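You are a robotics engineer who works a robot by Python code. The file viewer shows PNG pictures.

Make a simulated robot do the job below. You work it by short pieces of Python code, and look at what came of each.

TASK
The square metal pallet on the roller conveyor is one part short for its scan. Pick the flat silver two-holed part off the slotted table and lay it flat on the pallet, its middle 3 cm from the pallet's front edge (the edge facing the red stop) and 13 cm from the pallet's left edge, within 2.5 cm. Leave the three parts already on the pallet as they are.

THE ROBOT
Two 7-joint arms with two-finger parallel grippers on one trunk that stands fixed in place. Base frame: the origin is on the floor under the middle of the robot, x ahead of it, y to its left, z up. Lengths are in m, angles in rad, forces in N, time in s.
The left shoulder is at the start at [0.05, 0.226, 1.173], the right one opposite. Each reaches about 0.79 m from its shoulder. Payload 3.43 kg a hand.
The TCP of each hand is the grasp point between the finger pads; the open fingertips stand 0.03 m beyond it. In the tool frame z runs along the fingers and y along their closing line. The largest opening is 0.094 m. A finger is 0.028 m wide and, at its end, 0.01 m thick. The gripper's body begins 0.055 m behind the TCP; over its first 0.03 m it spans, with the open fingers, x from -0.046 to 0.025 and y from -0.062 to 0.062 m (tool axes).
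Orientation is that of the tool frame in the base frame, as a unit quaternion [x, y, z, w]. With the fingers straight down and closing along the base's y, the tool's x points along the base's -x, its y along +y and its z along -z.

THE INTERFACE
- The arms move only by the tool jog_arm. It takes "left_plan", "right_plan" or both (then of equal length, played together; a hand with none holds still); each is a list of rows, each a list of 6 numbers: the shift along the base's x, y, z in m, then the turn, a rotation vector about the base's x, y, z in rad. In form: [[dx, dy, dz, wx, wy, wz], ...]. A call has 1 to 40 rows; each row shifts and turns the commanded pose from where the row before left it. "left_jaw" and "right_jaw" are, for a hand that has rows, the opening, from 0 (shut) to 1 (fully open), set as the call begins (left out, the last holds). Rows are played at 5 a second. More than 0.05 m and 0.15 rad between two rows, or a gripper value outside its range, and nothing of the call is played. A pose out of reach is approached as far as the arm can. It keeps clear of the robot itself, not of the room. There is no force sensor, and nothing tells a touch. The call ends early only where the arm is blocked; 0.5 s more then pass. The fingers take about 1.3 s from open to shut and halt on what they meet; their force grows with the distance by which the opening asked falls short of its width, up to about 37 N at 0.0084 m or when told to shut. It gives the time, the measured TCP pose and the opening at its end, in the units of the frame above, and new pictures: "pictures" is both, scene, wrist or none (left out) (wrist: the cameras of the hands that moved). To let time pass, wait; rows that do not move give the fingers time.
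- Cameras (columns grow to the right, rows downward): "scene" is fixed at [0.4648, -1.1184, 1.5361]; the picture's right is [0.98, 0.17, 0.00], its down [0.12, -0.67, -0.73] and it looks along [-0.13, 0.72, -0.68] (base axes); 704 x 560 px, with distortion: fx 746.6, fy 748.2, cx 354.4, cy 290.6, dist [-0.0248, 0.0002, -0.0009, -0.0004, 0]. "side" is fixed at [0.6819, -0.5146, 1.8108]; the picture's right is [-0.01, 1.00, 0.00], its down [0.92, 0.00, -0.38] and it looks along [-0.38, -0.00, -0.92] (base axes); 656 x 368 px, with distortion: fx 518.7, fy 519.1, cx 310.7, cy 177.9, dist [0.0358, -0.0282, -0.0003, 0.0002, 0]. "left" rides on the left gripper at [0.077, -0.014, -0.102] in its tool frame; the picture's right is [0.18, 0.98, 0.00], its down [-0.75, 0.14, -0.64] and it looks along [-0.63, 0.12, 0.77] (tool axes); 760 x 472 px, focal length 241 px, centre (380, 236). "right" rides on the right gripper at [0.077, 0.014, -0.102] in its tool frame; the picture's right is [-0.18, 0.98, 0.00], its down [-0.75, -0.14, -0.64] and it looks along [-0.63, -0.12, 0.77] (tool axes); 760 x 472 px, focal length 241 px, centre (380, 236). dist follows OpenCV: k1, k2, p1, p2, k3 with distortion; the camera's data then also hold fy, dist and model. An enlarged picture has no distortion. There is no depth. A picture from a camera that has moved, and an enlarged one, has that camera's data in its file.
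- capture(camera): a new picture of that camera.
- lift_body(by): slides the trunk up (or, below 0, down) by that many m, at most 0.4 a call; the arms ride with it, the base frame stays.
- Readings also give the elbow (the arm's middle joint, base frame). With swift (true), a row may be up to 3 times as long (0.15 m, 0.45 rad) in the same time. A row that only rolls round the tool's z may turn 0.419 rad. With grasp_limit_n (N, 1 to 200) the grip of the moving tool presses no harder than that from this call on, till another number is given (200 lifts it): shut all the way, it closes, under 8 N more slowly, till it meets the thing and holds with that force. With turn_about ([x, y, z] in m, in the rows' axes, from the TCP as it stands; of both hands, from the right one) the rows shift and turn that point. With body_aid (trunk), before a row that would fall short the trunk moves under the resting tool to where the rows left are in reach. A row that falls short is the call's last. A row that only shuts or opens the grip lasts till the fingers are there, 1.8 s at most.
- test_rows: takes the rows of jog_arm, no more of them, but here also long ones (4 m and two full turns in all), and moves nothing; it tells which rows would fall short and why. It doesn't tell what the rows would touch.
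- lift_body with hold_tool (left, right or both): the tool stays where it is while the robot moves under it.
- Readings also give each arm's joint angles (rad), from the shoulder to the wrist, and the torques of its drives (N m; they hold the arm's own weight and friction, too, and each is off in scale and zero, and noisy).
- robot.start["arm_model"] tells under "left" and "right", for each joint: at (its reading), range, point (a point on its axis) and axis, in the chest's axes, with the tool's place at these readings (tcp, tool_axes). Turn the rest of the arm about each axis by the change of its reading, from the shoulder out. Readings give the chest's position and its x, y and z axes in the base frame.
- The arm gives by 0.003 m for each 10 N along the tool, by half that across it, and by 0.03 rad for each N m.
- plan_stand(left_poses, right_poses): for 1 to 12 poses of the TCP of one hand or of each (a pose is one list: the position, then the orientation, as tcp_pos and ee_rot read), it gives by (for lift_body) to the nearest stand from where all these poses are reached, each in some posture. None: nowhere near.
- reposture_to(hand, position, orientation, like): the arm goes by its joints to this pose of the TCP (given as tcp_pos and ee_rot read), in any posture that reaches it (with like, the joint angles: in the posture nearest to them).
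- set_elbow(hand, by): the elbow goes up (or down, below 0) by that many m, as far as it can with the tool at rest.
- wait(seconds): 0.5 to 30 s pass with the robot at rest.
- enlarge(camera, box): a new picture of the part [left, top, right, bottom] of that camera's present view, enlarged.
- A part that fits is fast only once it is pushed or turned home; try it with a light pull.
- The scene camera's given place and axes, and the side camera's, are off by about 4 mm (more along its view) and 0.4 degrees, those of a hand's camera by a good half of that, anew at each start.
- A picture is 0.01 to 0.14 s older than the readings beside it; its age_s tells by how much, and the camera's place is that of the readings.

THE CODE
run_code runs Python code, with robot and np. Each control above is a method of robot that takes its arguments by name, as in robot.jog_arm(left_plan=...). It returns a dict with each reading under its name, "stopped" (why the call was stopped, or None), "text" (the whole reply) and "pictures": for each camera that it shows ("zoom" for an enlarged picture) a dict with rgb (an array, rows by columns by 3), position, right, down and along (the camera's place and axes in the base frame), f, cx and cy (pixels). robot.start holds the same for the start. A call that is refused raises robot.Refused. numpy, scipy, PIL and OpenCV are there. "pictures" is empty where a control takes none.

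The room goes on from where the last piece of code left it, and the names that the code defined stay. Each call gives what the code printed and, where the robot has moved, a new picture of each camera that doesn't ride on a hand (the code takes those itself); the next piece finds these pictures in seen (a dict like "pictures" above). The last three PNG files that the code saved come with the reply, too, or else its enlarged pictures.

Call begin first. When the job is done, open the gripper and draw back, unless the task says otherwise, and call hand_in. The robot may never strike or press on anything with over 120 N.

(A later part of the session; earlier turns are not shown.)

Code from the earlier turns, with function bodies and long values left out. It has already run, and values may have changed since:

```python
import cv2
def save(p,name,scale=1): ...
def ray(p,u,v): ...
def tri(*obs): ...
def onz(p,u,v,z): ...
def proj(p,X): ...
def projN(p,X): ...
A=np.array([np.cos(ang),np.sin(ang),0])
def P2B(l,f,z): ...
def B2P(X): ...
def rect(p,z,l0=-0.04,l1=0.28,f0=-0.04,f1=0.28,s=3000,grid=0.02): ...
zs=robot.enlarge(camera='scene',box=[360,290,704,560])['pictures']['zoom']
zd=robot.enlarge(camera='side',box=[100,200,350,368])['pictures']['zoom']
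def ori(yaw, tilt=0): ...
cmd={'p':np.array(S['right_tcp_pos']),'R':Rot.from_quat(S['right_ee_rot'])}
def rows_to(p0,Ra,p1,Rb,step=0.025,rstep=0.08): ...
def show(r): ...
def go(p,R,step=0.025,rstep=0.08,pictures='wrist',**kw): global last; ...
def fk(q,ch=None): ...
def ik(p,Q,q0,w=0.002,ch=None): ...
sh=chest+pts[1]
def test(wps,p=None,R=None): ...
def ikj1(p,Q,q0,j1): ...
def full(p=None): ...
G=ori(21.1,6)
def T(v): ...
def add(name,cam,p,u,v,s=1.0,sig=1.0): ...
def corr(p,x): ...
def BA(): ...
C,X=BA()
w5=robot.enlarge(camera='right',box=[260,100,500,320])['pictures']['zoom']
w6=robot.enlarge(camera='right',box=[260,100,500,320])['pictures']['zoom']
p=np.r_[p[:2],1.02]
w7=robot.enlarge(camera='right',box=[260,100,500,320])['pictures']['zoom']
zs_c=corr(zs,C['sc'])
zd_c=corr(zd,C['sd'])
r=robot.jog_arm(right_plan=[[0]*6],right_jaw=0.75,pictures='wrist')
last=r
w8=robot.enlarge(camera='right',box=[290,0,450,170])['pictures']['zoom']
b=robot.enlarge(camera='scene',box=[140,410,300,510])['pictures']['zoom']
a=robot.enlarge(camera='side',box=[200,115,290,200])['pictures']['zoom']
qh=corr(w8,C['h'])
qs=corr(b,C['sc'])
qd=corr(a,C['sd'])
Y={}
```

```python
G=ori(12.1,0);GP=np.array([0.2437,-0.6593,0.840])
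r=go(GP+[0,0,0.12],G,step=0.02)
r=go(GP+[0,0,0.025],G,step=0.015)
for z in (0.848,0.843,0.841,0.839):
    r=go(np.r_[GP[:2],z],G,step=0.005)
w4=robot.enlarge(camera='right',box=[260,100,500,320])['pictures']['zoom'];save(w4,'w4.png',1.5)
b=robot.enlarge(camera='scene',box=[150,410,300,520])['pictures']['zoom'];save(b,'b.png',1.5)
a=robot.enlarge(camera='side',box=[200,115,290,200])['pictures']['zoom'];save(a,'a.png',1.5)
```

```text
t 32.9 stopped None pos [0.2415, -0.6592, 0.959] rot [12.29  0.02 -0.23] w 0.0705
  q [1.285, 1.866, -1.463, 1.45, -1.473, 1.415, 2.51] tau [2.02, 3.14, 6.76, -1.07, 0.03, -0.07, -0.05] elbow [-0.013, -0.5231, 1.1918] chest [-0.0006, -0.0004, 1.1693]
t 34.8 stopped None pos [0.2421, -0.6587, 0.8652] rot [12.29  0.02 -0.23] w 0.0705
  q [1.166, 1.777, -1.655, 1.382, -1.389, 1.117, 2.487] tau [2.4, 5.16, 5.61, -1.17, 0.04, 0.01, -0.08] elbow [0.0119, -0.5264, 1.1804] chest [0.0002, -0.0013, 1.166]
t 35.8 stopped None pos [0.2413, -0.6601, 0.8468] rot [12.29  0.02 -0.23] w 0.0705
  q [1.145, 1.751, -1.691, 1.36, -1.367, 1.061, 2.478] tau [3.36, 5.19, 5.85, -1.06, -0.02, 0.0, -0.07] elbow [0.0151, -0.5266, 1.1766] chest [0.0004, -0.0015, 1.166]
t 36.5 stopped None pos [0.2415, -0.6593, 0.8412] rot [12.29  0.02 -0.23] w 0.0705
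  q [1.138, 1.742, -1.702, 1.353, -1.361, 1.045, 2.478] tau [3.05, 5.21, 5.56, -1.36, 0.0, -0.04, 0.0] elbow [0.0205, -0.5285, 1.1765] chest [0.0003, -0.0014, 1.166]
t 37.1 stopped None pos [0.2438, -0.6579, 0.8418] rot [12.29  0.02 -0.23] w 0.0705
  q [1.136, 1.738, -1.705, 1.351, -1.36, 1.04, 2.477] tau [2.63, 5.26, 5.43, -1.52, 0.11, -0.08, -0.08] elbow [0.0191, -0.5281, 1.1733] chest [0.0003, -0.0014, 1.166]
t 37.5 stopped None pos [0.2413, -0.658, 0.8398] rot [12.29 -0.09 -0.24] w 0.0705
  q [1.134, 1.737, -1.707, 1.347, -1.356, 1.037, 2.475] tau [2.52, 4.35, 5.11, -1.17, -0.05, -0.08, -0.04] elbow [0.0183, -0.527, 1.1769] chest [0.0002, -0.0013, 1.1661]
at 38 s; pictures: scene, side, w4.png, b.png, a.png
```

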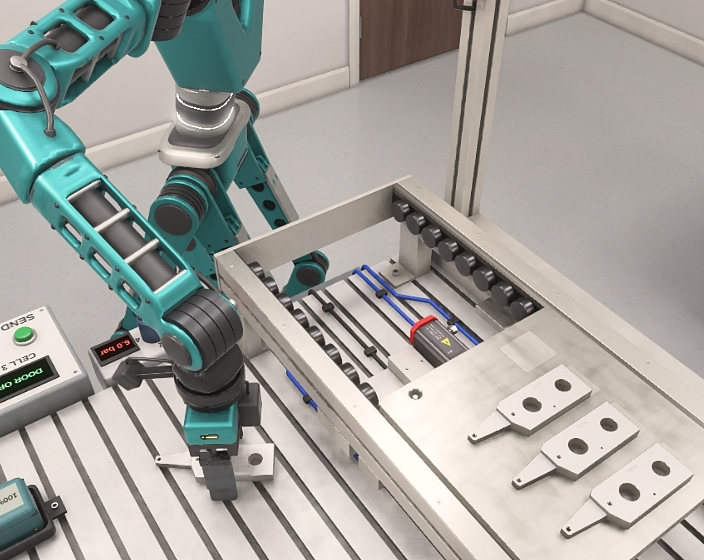

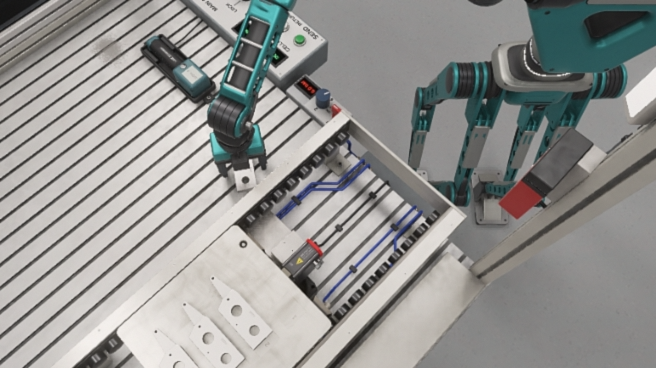

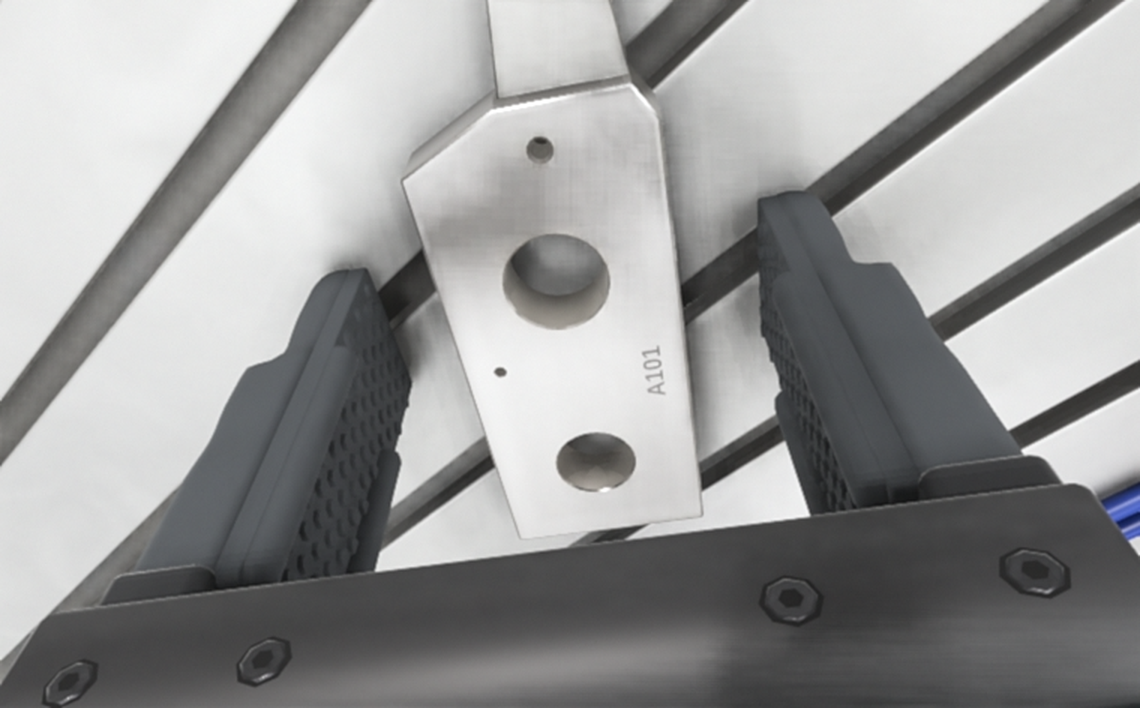

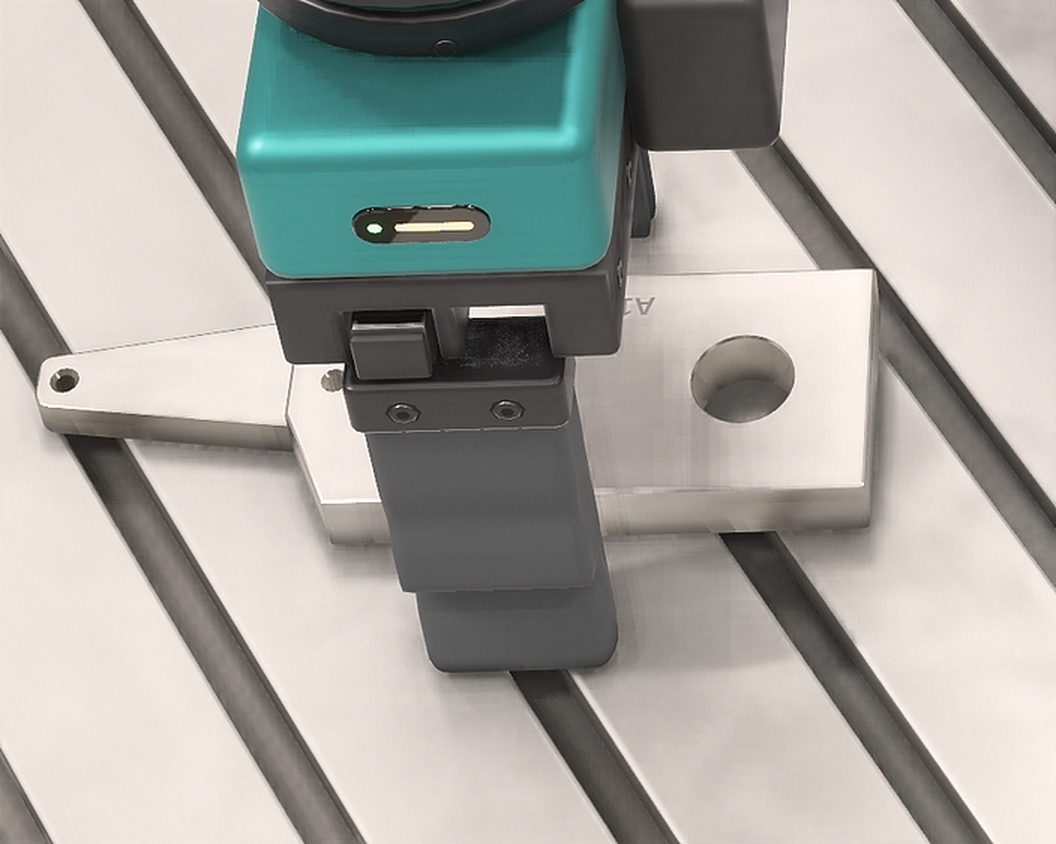

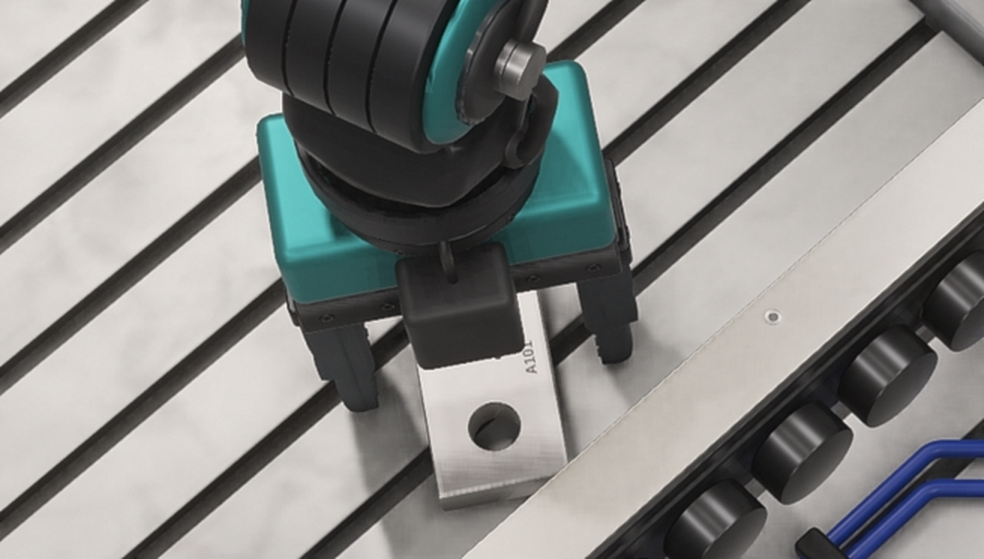

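```python
r=go(np.r_[GP[:2],0.8375],G,step=0.005)
r=go(np.r_[GP[:2],0.8365],G,step=0.005)
```

```text
t 37.9 stopped None pos [0.2413, -0.658, 0.8397] rot [12.29  0.02 -0.23] w 0.0704
  q [1.133, 1.735, -1.709, 1.342, -1.351, 1.037, 2.47] tau [1.67, 3.36, 4.2, -1.14, 0.15, -0.15, -0.04] elbow [0.023, -0.5274, 1.1755] chest [-0.0, -0.0008, 1.1662]
t 38.3 stopped None pos [0.2413, -0.658, 0.8397] rot [12.29  0.11  0.01] w 0.0704
  q [1.133, 1.733, -1.709, 1.34, -1.347, 1.037, 2.468] tau [1.53, 3.24, 3.23, -0.65, 0.14, -0.3, -0.02] elbow [0.023, -0.5274, 1.1755] chest [0.0005, 0.0007, 1.1658]
at 38 s; pictures: scene, side
```

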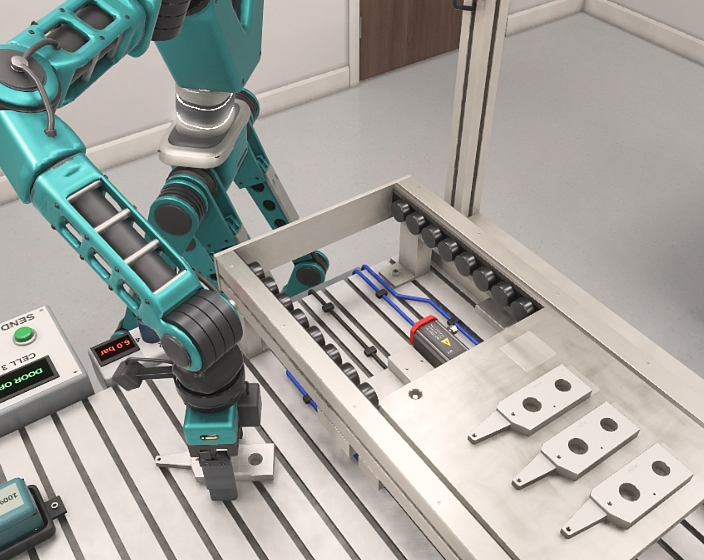

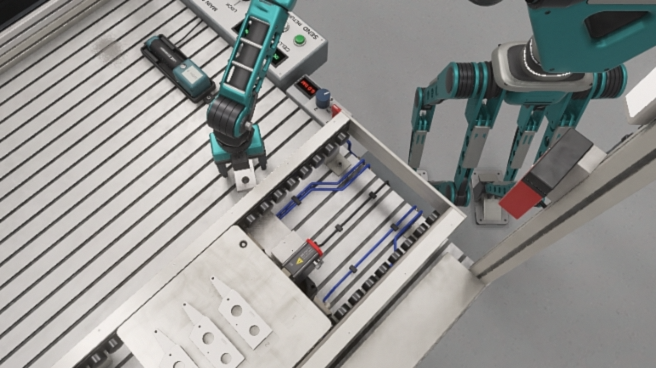

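```python
GP=np.array([0.2440,-0.6600,0.8405])
r=go(GP,G,step=0.005)
r=robot.jog_arm(right_plan=[[0]*6]*5,right_jaw=0.0,grasp_limit_n=200,pictures='wrist');show(r);last=r
grasp=r
def wz(): return robot.enlarge(camera='right',box=[300,110,460,290])['pictures']['zoom']
ref=wz();save(ref,'w5.png',1.3)
r=go(GP+[0,0,0.01],G,step=0.003)
h1=wz()
r=robot.wait(seconds=8);show(r)
h2=wz();save(h2,'w6.png',1.3)
b=robot.enlarge(camera='scene',box=[150,410,300,520])['pictures']['zoom'];save(b,'b.png',1.3)
```

```text
t 38.8 stopped None pos [0.2433, -0.6604, 0.8395] rot [12.4   0.13 -0.1 ] w 0.0705
  q [1.133, 1.733, -1.703, 1.342, -1.354, 1.042, 2.471] tau [2.96, 5.47, 6.02, -1.5, -0.11, -0.04, 0.06] elbow [0.023, -0.5274, 1.1755] chest [-0.0007, -0.0001, 1.1649]
t 40.8 stopped None pos [0.2435, -0.6603, 0.8396] rot [12.17  0.01 -0.11] w 0.0411
  q [1.131, 1.733, -1.703, 1.342, -1.354, 1.04, 2.478] tau [3.37, 5.22, 5.63, -1.26, 0.03, 0.0, -0.02] elbow [0.023, -0.5274, 1.1755] chest [-0.0007, -0.0, 1.1651]
t 41.9 stopped None pos [0.2424, -0.6594, 0.8505] rot [12.06  0.02 -0.23] w 0.0411
  q [1.136, 1.752, -1.676, 1.36, -1.368, 1.072, 2.484] tau [3.7, 5.74, 6.43, -1.11, 0.07, 0.08, -0.11] elbow [0.0195, -0.5283, 1.1777] chest [-0.0006, -0.0001, 1.1651]
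t 49.9 stopped None pos [0.2425, -0.6593, 0.8502] rot [12.17  0.01 -0.11] w 0.0411
  q [1.136, 1.752, -1.676, 1.36, -1.367, 1.07, 2.484] tau [3.05, 5.4, 6.15, -1.46, -0.04, 0.02, 0.0] elbow [0.0195, -0.5283, 1.1777] chest [-0.0007, -0.0001, 1.1651]
at 50 s; pictures: scene, side, w5.png, w6.png, b.png
```

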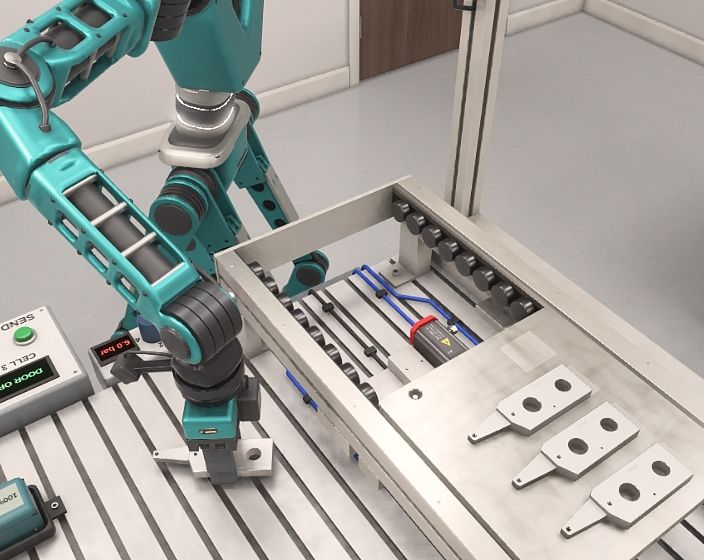

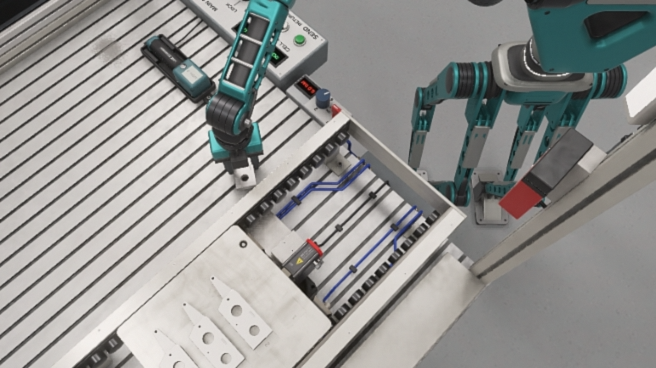

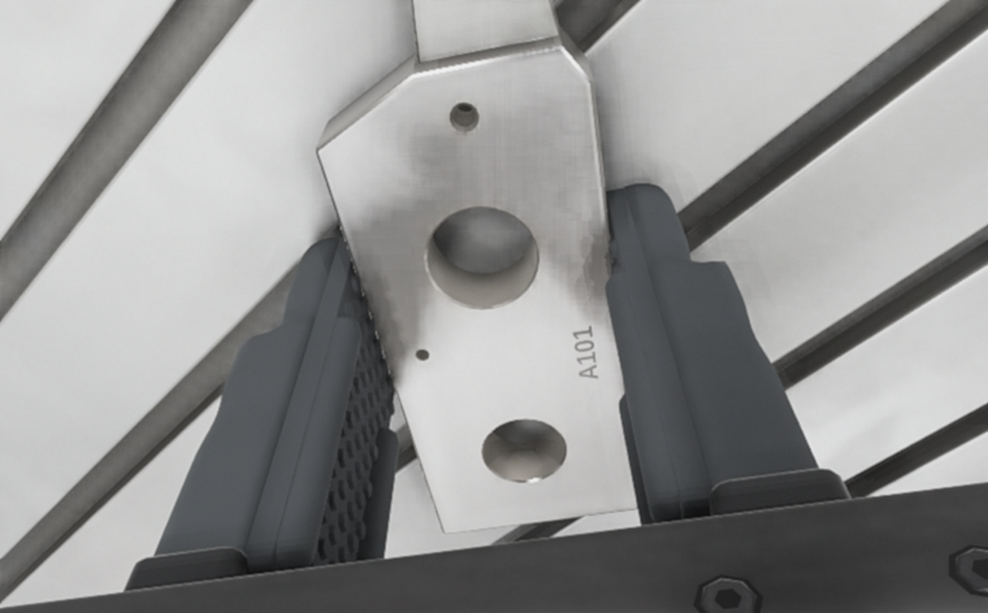

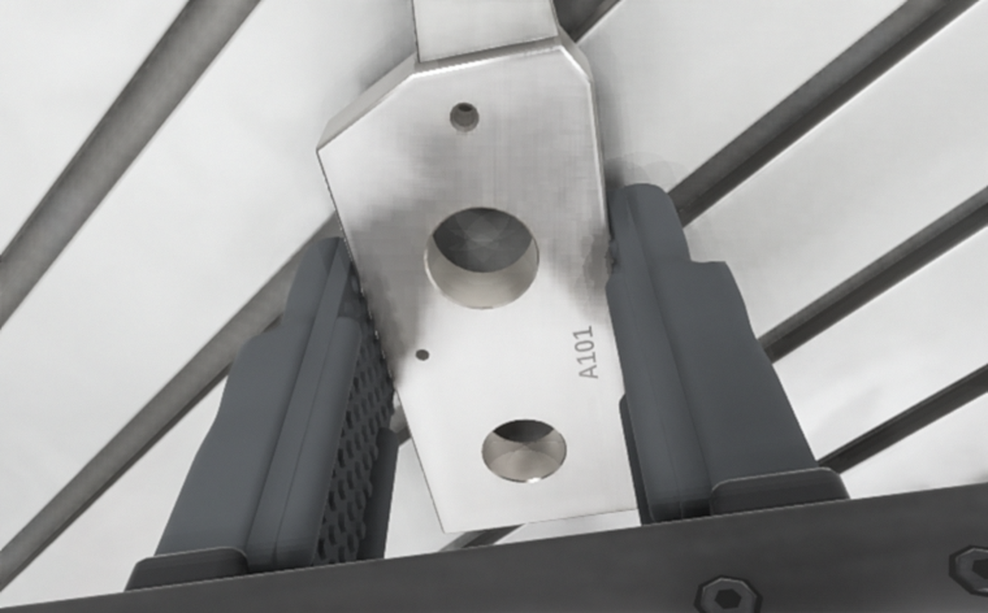

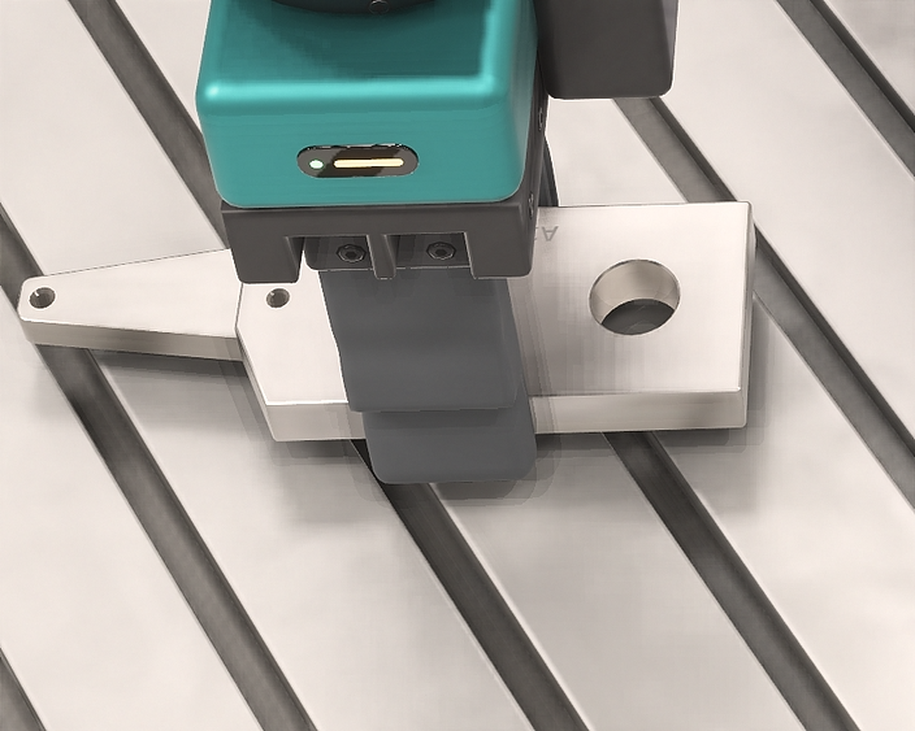

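```python
def slip(w):
    out=[]
    for (cx,cy,h) in [(357,90,18),(325,273,12),(452,271,24)]:
        g=lambda p:cv2.GaussianBlur(cv2.cvtColor(p['rgb'],cv2.COLOR_RGB2GRAY).astype(np.float32),(0,0),1)
        t=g(ref)[cy-h:cy+h,cx-min(h,16):cx+min(h,16)];m=20
        s=g(w)[cy-h-m:cy+h+m,cx-min(h,16)-m:cx+min(h,16)+m]
        res=cv2.matchTemplate(s,t,cv2.TM_CCOEFF_NORMED);_,v,_,loc=cv2.minMaxLoc(res)
        out.append((loc[0]-m,loc[1]-m,round(v,2)))
    return out
def carry(p,R,step=0.006,rstep=0.03):
    global hw
    r=go(p,R,step=step,rstep=rstep,pictures='none');hw=wz();s=slip(hw);print('   slip px',s)
    return r['stopped'] is None and r['right_gripper_width']>0.039 and sorted(max(abs(a),abs(b)) for a,b,_ in s)[1]<=2
for z in np.linspace(0.87,1.015,7):
    if not carry(np.r_[GP[:2]-A[:2]*0.005,z],G): print('STOP');break
save(hw,'w6.png',1.3)
```

```text
t 51.1 stopped None pos [0.2399, -0.6617, 0.872] rot [12.17  0.01 -0.11] w 0.0411
  q [1.136, 1.773, -1.639, 1.365, -1.372, 1.108, 2.473] tau [3.52, 5.9, 5.92, -0.91, 0.0, 0.03, 0.01] elbow [0.0135, -0.5264, 1.1873] chest [0.0002, -0.0006, 1.1724]
   slip px [(0, 0, 0.99), (0, 0, 1.0), (0, 0, 0.98)]
t 52.5 stopped None pos [0.2396, -0.6622, 0.8947] rot [12.17  0.01 -0.11] w 0.0411
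  q [1.143, 1.808, -1.574, 1.391, -1.391, 1.178, 2.48] tau [3.43, 5.61, 6.72, -1.17, -0.04, 0.08, 0.02] elbow [0.0029, -0.5285, 1.1936] chest [0.0002, -0.0007, 1.1724]
   slip px [(0, 0, 0.99), (0, 0, 1.0), (0, 0, 0.98)]
t 53.7 stopped None pos [0.24, -0.6638, 0.9177] rot [12.17  0.02 -0.23] w 0.0411
  q [1.15, 1.836, -1.508, 1.412, -1.407, 1.251, 2.485] tau [3.17, 5.43, 6.71, -1.16, 0.04, 0.08, -0.07] elbow [-0.0044, -0.524, 1.2002] chest [0.0002, -0.0007, 1.1724]
   slip px [(0, 0, 0.98), (0, 0, 0.99), (0, 0, 0.98)]
t 55.1 stopped None pos [0.2376, -0.6627, 0.9416] rot [12.17  0.01 -0.11] w 0.0411
  q [1.155, 1.859, -1.44, 1.429, -1.417, 1.323, 2.489] tau [2.98, 5.47, 6.78, -1.11, -0.08, 0.11, -0.01] elbow [-0.0106, -0.524, 1.2035] chest [0.0002, -0.0007, 1.1724]
   slip px [(0, 0, 0.98), (0, 0, 0.99), (0, 0, 0.97)]
t 56.5 stopped None pos [0.2378, -0.6623, 0.9671] rot [12.06  0.01 -0.11] w 0.0411
  q [1.157, 1.876, -1.368, 1.44, -1.426, 1.396, 2.494] tau [2.81, 5.84, 7.28, -1.16, -0.07, 0.13, -0.1] elbow [-0.0171, -0.5224, 1.2048] chest [0.0003, -0.0007, 1.1724]
   slip px [(0, 0, 0.98), (0, 0, 0.99), (0, 0, 0.96)]
t 57.7 stopped None pos [0.2379, -0.6625, 0.9893] rot [12.06  0.14 -0.22] w 0.0411
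  q [1.197, 1.887, -1.314, 1.443, -1.449, 1.487, 2.498] tau [2.48, 4.31, 7.18, -0.8, -0.07, 0.12, -0.05] elbow [-0.0188, -0.5179, 1.2029] chest [-0.0007, 0.0, 1.1699]
   slip px [(0, 0, 0.97), (0, 0, 0.98), (0, 0, 0.95)]
t 59.3 stopped None pos [0.2384, -0.6636, 1.0139] rot [12.17  0.01 -0.11] w 0.0411
  q [1.196, 1.888, -1.237, 1.435, -1.457, 1.562, 2.498] tau [2.21, 4.23, 6.77, -0.85, 0.02, -0.05, -0.08] elbow [-0.0204, -0.5232, 1.2054] chest [-0.0007, 0.0, 1.1699]
   slip px [(0, 0, 0.96), (0, 0, 0.98), (0, 0, 0.96)]
at 59 s; pictures: scene, side, w6.png
```

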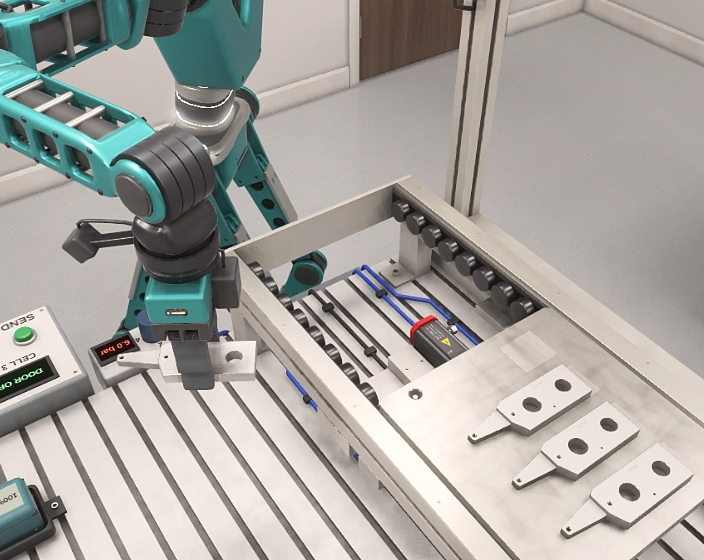

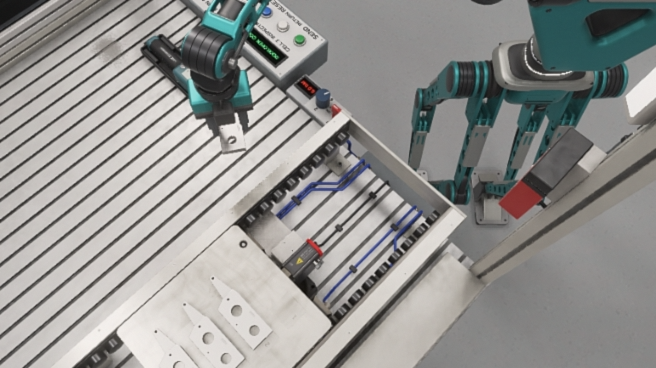

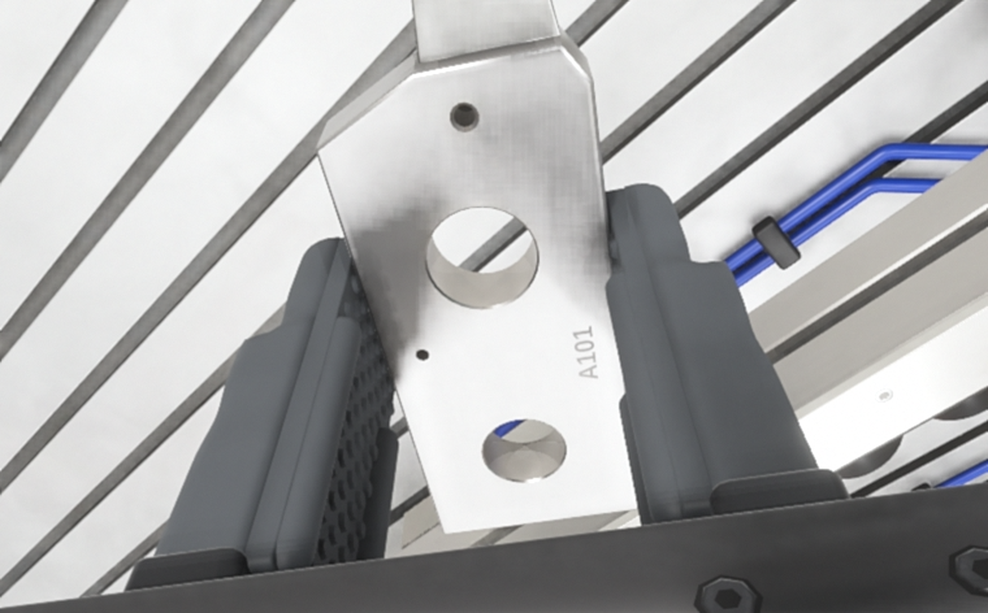

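```python
GF=ori(44.9,0)
PL=P2B(0.117,0.033,0.9805);print(PL,np.linalg.norm(PL+[0,0,0.19]-sh))
mid=P2B(0.20,0.0,1.015)
print(test([(mid,GF),(np.r_[PL[:2],1.012],GF),(PL,GF),(PL-[0,0,0.004],GF),(PL+[0,0,0.05],GF)]))
```

```text
[ 0.516918   -0.58396219  0.9805    ] 0.5883814467552406
every row is in reach
at 59 s; pictures: scene, side
```

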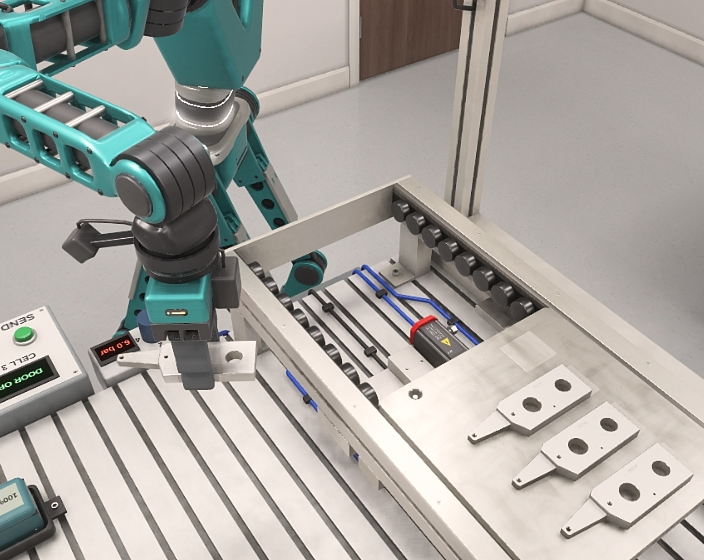

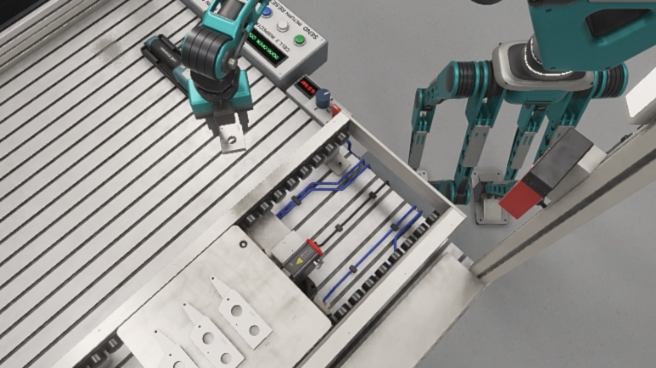

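```python
wps=[(P2B(0.355,-0.06,1.015),ori(25,0)),(P2B(0.33,-0.02,1.015),ori(38,0)),(P2B(0.27,0.01,1.015),GF),(P2B(0.20,0.022,1.013),GF),(P2B(0.15,0.028,1.011),GF),(np.r_[PL[:2],1.008],GF)]
for i,(p,Q) in enumerate(wps):
    t=test(wps[i:]+[(PL-[0,0,0.004],GF)])
    if 'every row' not in t: print(t);break
    if not carry(p,Q,step=0.007,rstep=0.03): print('STOP');break
w9=robot.capture(camera='right')['pictures']['right'];save(w9,'w9.png',1.5)
b=robot.enlarge(camera='scene',box=[370,270,640,480])['pictures']['zoom'];save(b,'b.png',1.3)
a=robot.enlarge(camera='side',box=[190,210,350,368])['pictures']['zoom'];save(a,'a.png',1.5)
```

```text
t 61.4 stopped None pos [0.2827, -0.6847, 1.0137] rot [25.07  0.25 -0.06] w 0.0411
  q [1.18, 1.705, -1.141, 1.204, -1.543, 1.628, 2.217] tau [5.0, 5.3, 7.01, 0.02, -0.11, 0.11, -0.06] elbow [0.0325, -0.5301, 1.1858] chest [-0.0008, 0.0001, 1.1699]
   slip px [(0, 0, 0.97), (0, 0, 0.93), (0, 0, 0.9)]
t 63.3 stopped None pos [0.3262, -0.6956, 1.016] rot [37.56  0.25 -0.03] w 0.0411
  q [1.227, 1.506, -1.047, 0.979, -1.695, 1.71, 1.939] tau [6.44, 4.42, 5.57, 0.14, -0.07, -0.06, -0.08] elbow [0.0879, -0.529, 1.1689] chest [-0.0005, 0.0, 1.1699]
   slip px [(0, 0, 0.97), (0, 0, 0.83), (0, 0, 0.91)]
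t 65.7 stopped None pos [0.3934, -0.674, 1.0144] rot [44.77 -0.04  0.11] w 0.0411
  q [1.33, 1.292, -1.045, 0.808, -1.824, 1.737, 1.84] tau [9.19, 2.54, 4.99, 1.48, -0.1, 0.04, 0.05] elbow [0.1504, -0.5135, 1.1603] chest [-0.0004, -0.0, 1.1747]
   slip px [(0, 0, 0.97), (0, 0, 0.81), (0, 0, 0.91)]
t 68.3 stopped None pos [0.4494, -0.6343, 1.0102] rot [44.77 -0.04  0.11] w 0.0411
  q [1.381, 1.133, -1.054, 0.744, -1.881, 1.74, 1.923] tau [11.66, 1.91, 5.2, 1.46, -0.05, 0.07, -0.02] elbow [0.1952, -0.49, 1.1584] chest [-0.0005, -0.0, 1.1747]
   slip px [(0, 0, 0.96), (0, 0, 0.81), (0, 0, 0.91)]
t 70.2 stopped None pos [0.4902, -0.6025, 1.0087] rot [44.77 -0.04  0.11] w 0.0411
  q [1.431, 0.993, -1.072, 0.637, -1.927, 1.733, 1.957] tau [13.16, 0.65, 4.13, 1.81, -0.08, -0.05, 0.02] elbow [0.2293, -0.4719, 1.1581] chest [-0.0005, 0.0001, 1.1747]
   slip px [(0, 0, 0.96), (0, 0, 0.81), (0, 0, 0.91)]
t 71.5 stopped None pos [0.516, -0.5826, 1.0056] rot [44.77 -0.04  0.11] w 0.0411
  q [1.466, 0.888, -1.087, 0.527, -1.955, 1.712, 1.957] tau [13.74, 1.34, 3.76, 2.6, -0.07, -0.06, 0.02] elbow [0.2523, -0.4506, 1.1636] chest [-0.0003, 0.0002, 1.1747]
   slip px [(0, 0, 0.96), (0, 0, 0.81), (0, 0, 0.92)]
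at 71 s; pictures: scene, side, w9.png, b.png, a.png
```

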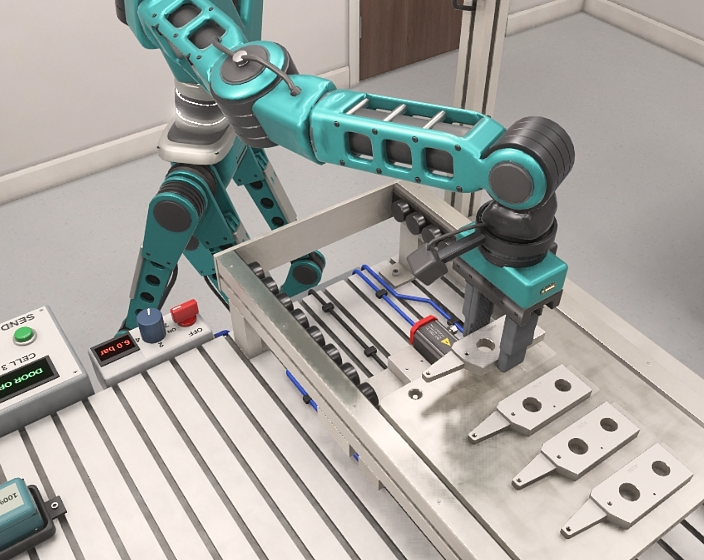

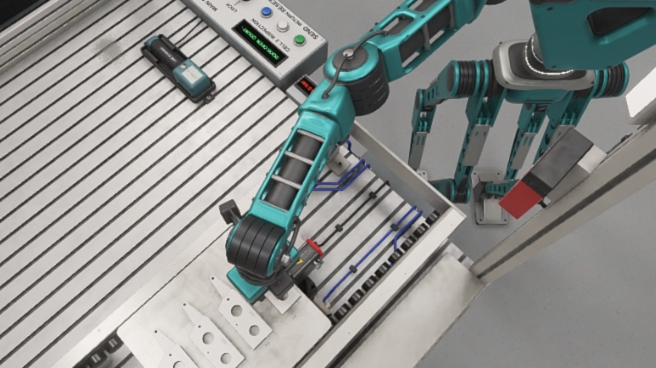

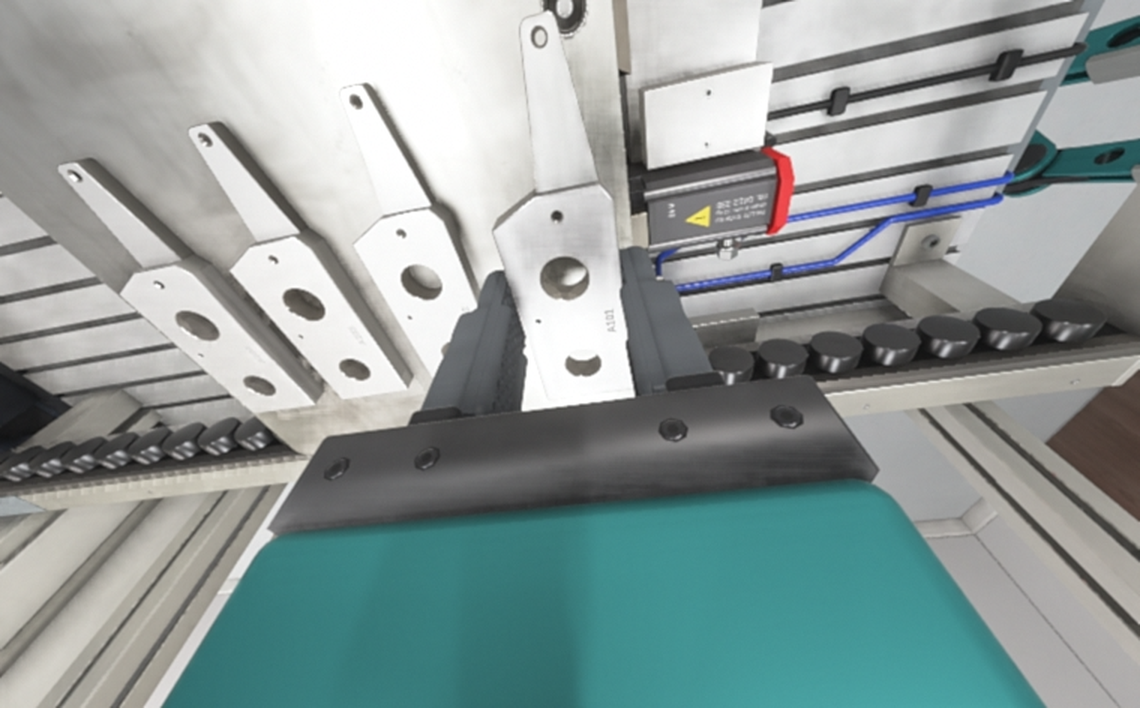

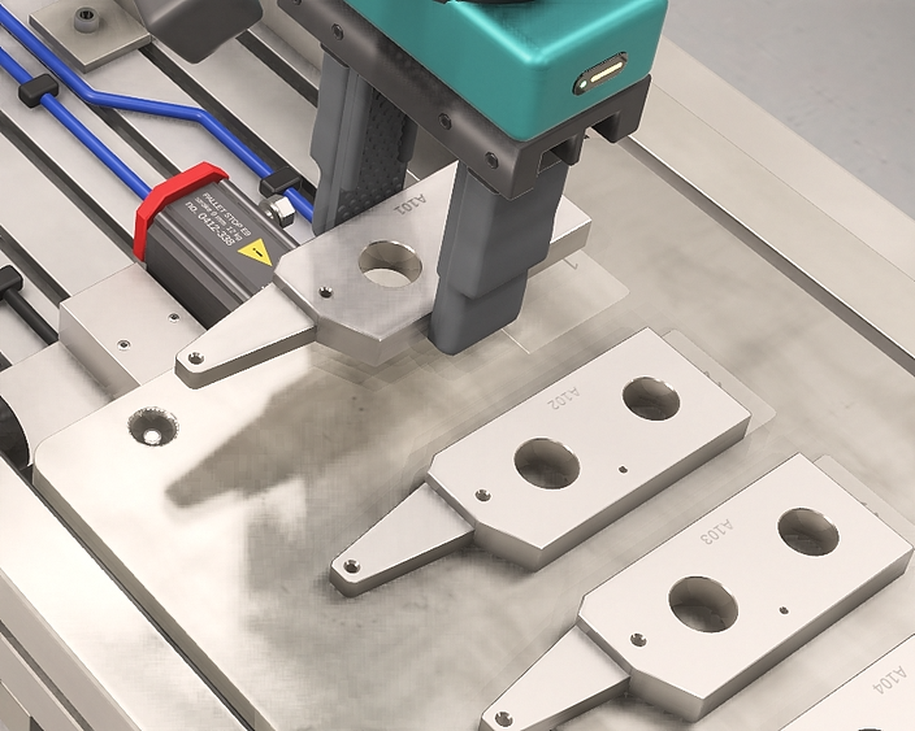

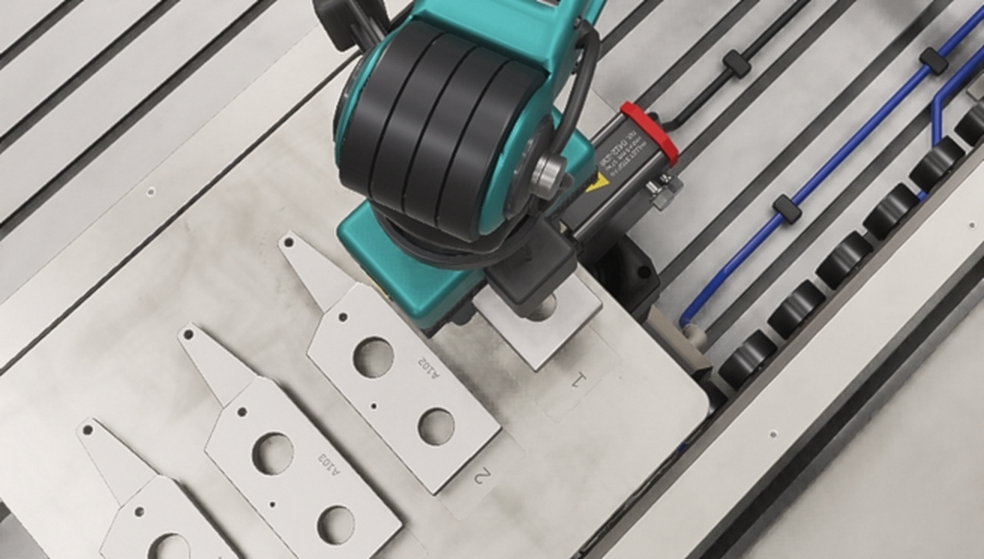

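```python
qh=corr(w9,C['h']);qs=corr(b,C['sc'])
for n,h,s in [('tip101',(539.5,36),(195.5,358)),('big101',(565,277),(390.5,264)),('small101',(557,216),(325,293)),('tip102',(355,102),(352,567)),('big102',(421,281),(547,463)),('small102',(402,234),(482,496)),('big103',(304,304),(703,604))]:
    P,e=tri((qh,h[0]/1.5,h[1]/1.5),(qs,s[0]/1.3,s[1]/1.3));print(n,B2P(P),e)
ok=carry(np.r_[PL[:2],0.992],GF,step=0.004)
ok=carry(np.r_[PL[:2],0.987],GF,step=0.002)
b=robot.enlarge(camera='scene',box=[400,310,600,450])['pictures']['zoom'];save(b,'b.png',1.5)
print(B2P(last['right_tcp_pos']))
```

```text
tip101 [0.1947 0.024  0.9834] [0.0002, 0.0002]
big101 [0.1274 0.0308 0.9876] [0.0003, 0.0003]
small101 [0.1504 0.0288 0.9879] [0.0003, 0.0003]
tip102 [0.1912 0.0918 0.9574] [0.0004, 0.0004]
big102 [0.1242 0.0983 0.9617] [0.0004, 0.0004]
small102 [0.1466 0.0961 0.9613] [0.0004, 0.0004]
big103 [0.1239 0.1576 0.9621] [0.0, 0.0]
t 72.7 stopped None pos [0.5159, -0.5841, 0.991] rot [44.77 -0.04  0.11] w 0.0411
  q [1.429, 0.89, -1.082, 0.529, -1.943, 1.682, 1.958] tau [14.45, 1.11, 3.46, 1.95, -0.12, -0.03, -0.06] elbow [0.2557, -0.4492, 1.1543] chest [-0.0004, -0.0, 1.1747]
   slip px [(0, 0, 0.97), (0, 0, 0.81), (0, 0, 0.91)]
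t 73.6 stopped None pos [0.5159, -0.5837, 0.9856] rot [44.77 -0.15  0.06] w 0.0411
  q [1.419, 0.89, -1.082, 0.527, -1.939, 1.67, 1.957] tau [13.34, 0.81, 3.68, 2.19, -0.05, -0.05, -0.01] elbow [0.2507, -0.4511, 1.1548] chest [-0.0005, -0.0, 1.1747]
   slip px [(0, 0, 0.97), (0, 0, 0.81), (0, 0, 0.91)]
[0.1175 0.0321 0.9856]
at 74 s; pictures: scene, side, b.png
```

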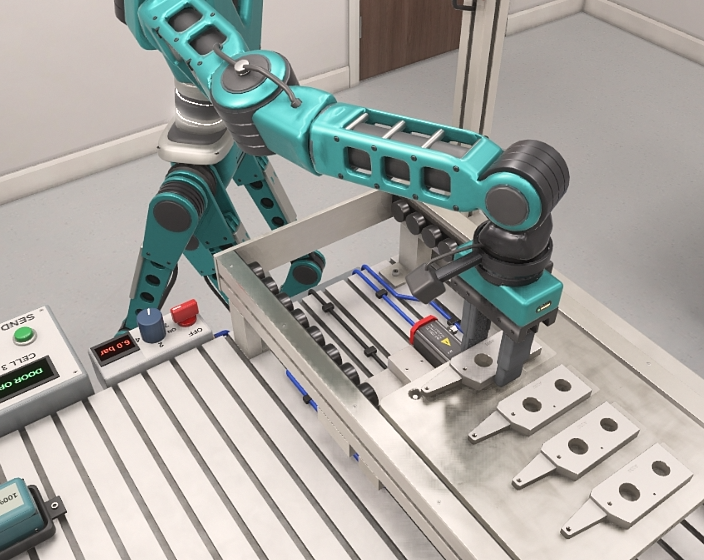

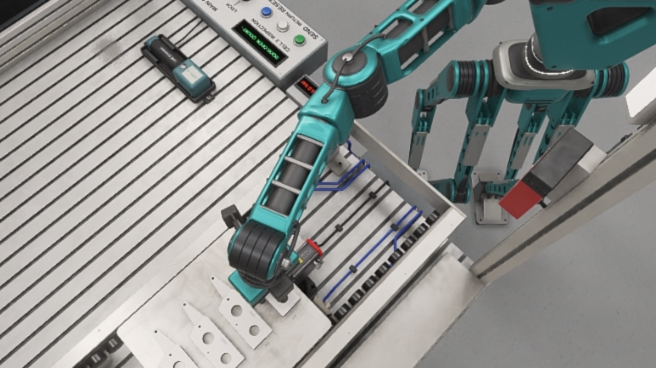

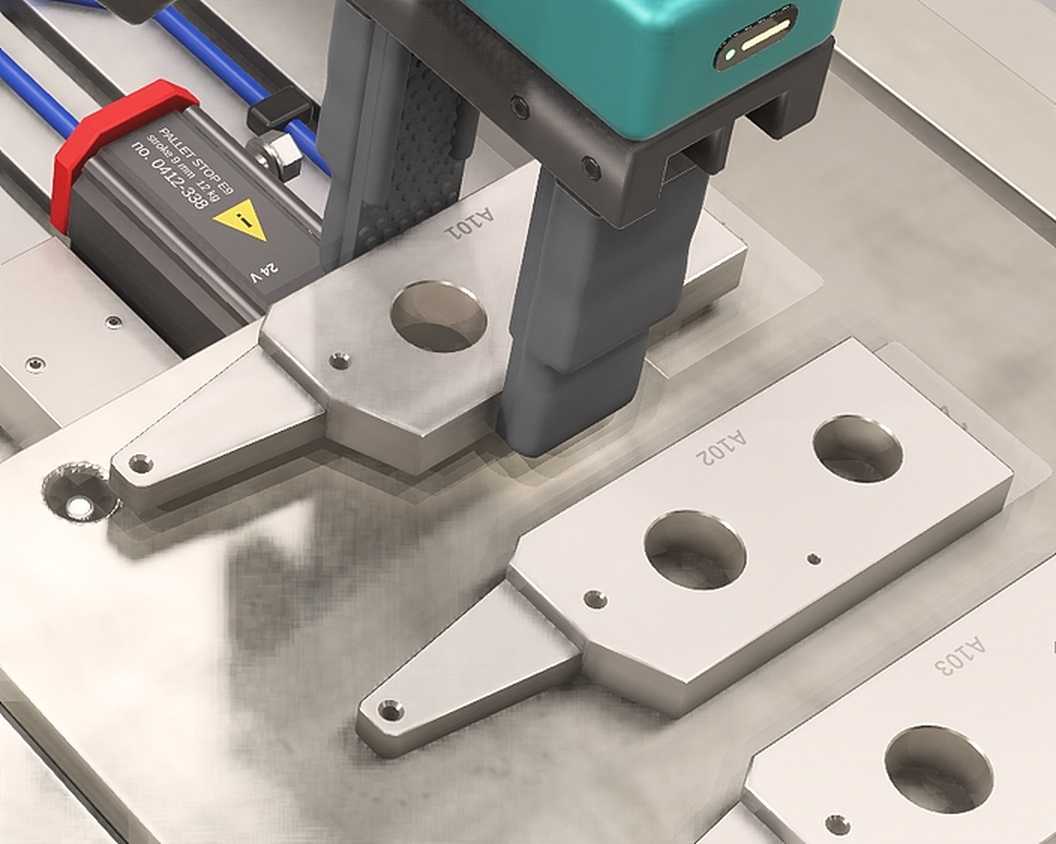

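```python
PL=P2B(0.1155,0.034,0.9805)
for z in (0.984,0.982,0.9805,0.979):
    ok=carry(np.r_[PL[:2],z],GF,step=0.002)
b=robot.enlarge(camera='scene',box=[400,310,600,450])['pictures']['zoom'];save(b,'b.png',1.5)
print(B2P(last['right_tcp_pos']))
```

```text
t 74.4 stopped None pos [0.5194, -0.583, 0.9816] rot [44.77 -0.04  0.11] w 0.0411
  q [1.419, 0.876, -1.084, 0.501, -1.941, 1.66, 1.946] tau [14.08, 1.17, 3.35, 1.92, -0.06, -0.04, 0.01] elbow [0.2581, -0.447, 1.1535] chest [-0.0005, -0.0, 1.1747]
   slip px [(0, 0, 0.97), (0, 0, 0.81), (0, 0, 0.91)]
t 74.9 stopped None pos [0.5195, -0.5831, 0.9814] rot [44.77  0.    0.  ] w 0.0411
  q [1.419, 0.876, -1.084, 0.499, -1.941, 1.658, 1.946] tau [13.3, 0.81, 3.72, 1.88, -0.02, 0.02, -0.08] elbow [0.2581, -0.447, 1.1535] chest [-0.0005, -0.0, 1.1747]
   slip px [(0, 0, 0.97), (0, 0, 0.8), (0, 0, 0.9)]
t 75.4 stopped None pos [0.5182, -0.5831, 0.9805] rot [44.77  0.11  0.04] w 0.0411
  q [1.417, 0.874, -1.086, 0.497, -1.943, 1.656, 1.946] tau [11.83, 0.57, 3.04, 2.06, -0.07, -0.13, -0.02] elbow [0.2607, -0.4478, 1.1524] chest [-0.0007, 0.0002, 1.1748]
   slip px [(0, 0, 0.97), (0, 0, 0.81), (0, 0, 0.91)]
t 75.9 stopped None pos [0.5185, -0.583, 0.9805] rot [44.52  0.15 -0.06] w 0.0411
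  q [1.419, 0.869, -1.087, 0.487, -1.946, 1.653, 1.943] tau [12.45, 0.19, 3.05, 1.54, 0.23, -0.16, -0.12] elbow [0.2583, -0.4451, 1.1522] chest [-0.0012, -0.0001, 1.175]
   slip px [(0, 0, 0.97), (0, 0, 0.81), (0, 0, 0.91)]
[0.1152 0.0334 0.9805]
at 76 s; pictures: scene, side, b.png
```

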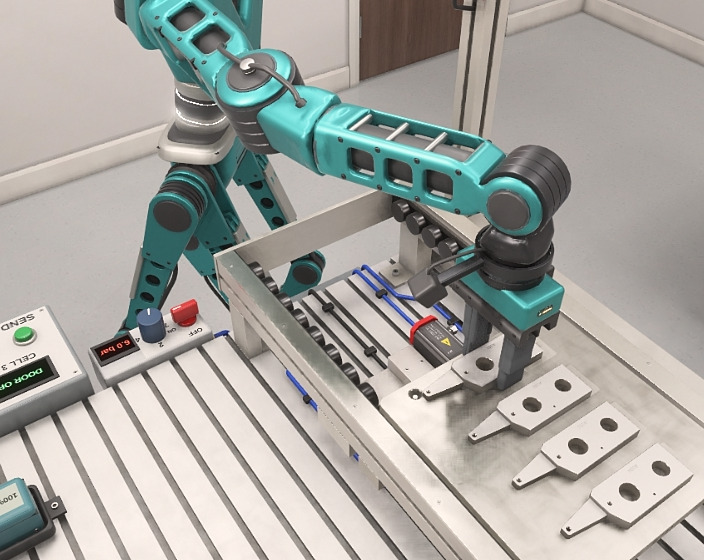

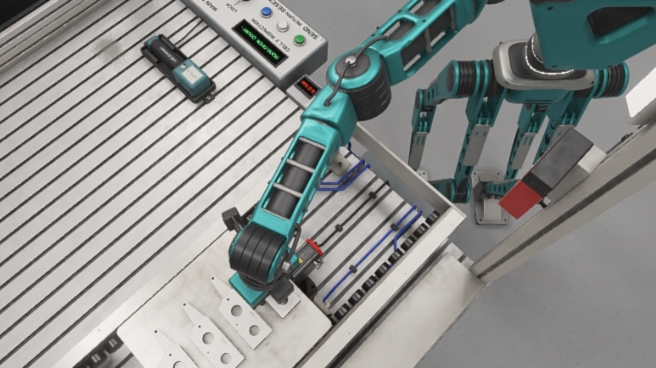

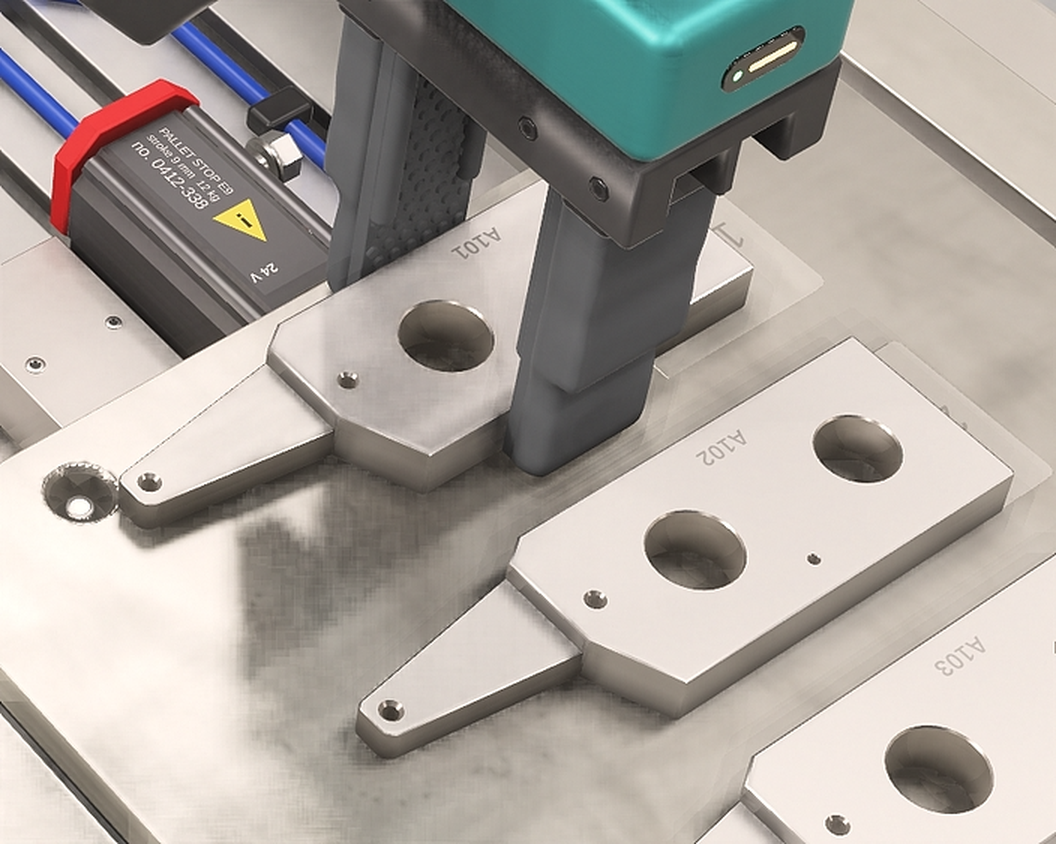

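```python
r=go(np.r_[PL[:2],0.9812],GF,step=0.003)
r=robot.jog_arm(right_plan=[[0]*6]*3,right_jaw=0.555,pictures='wrist');show(r);last=r
save(wz(),'w5.png',1.3)
assert r['right_gripper_width']>0.049
r=go(np.r_[PL[:2],1.005],GF,step=0.004)
r=go(P2B(0.12,0.02,1.05),GF,step=0.012)
w10=robot.capture(camera='right')['pictures']['right'];save(w10,'w9.png',1.5)
b=robot.enlarge(camera='scene',box=[400,310,600,450])['pictures']['zoom'];save(b,'b.png',1.5)
```

```text
t 76.2 stopped None pos [0.5187, -0.583, 0.9805] rot [44.67  0.    0.  ] w 0.0411
  q [1.419, 0.871, -1.086, 0.494, -1.944, 1.655, 1.944] tau [13.7, 1.06, 3.77, 1.58, 0.13, 0.12, -0.09] elbow [0.2582, -0.4463, 1.1528] chest [-0.0005, -0.0005, 1.1745]
t 77.2 stopped None pos [0.5186, -0.583, 0.9805] rot [44.67  0.    0.  ] w 0.0519
  q [1.419, 0.873, -1.086, 0.494, -1.943, 1.656, 1.943] tau [13.61, 1.6, 3.57, 1.81, -0.06, 0.04, 0.02] elbow [0.2582, -0.4463, 1.1528] chest [-0.0005, -0.0005, 1.1745]
t 78.7 stopped None pos [0.5173, -0.5824, 1.0047] rot [44.67  0.    0.  ] w 0.0519
  q [1.466, 0.881, -1.091, 0.513, -1.955, 1.703, 1.95] tau [13.55, 0.89, 3.85, 2.09, 0.0, 0.06, 0.01] elbow [0.2572, -0.4485, 1.1601] chest [-0.0006, -0.0005, 1.1745]
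t 80.0 stopped None pos [0.5048, -0.5764, 1.0488] rot [44.77 -0.06 -0.15] w 0.0519
  q [1.518, 0.955, -1.082, 0.672, -1.948, 1.817, 2.023] tau [12.27, 0.35, 4.43, 2.44, 0.04, 0.04, -0.01] elbow [0.2398, -0.462, 1.1787] chest [-0.0004, -0.0005, 1.1745]
at 80 s; pictures: scene, side, w5.png, w9.png, b.png
```

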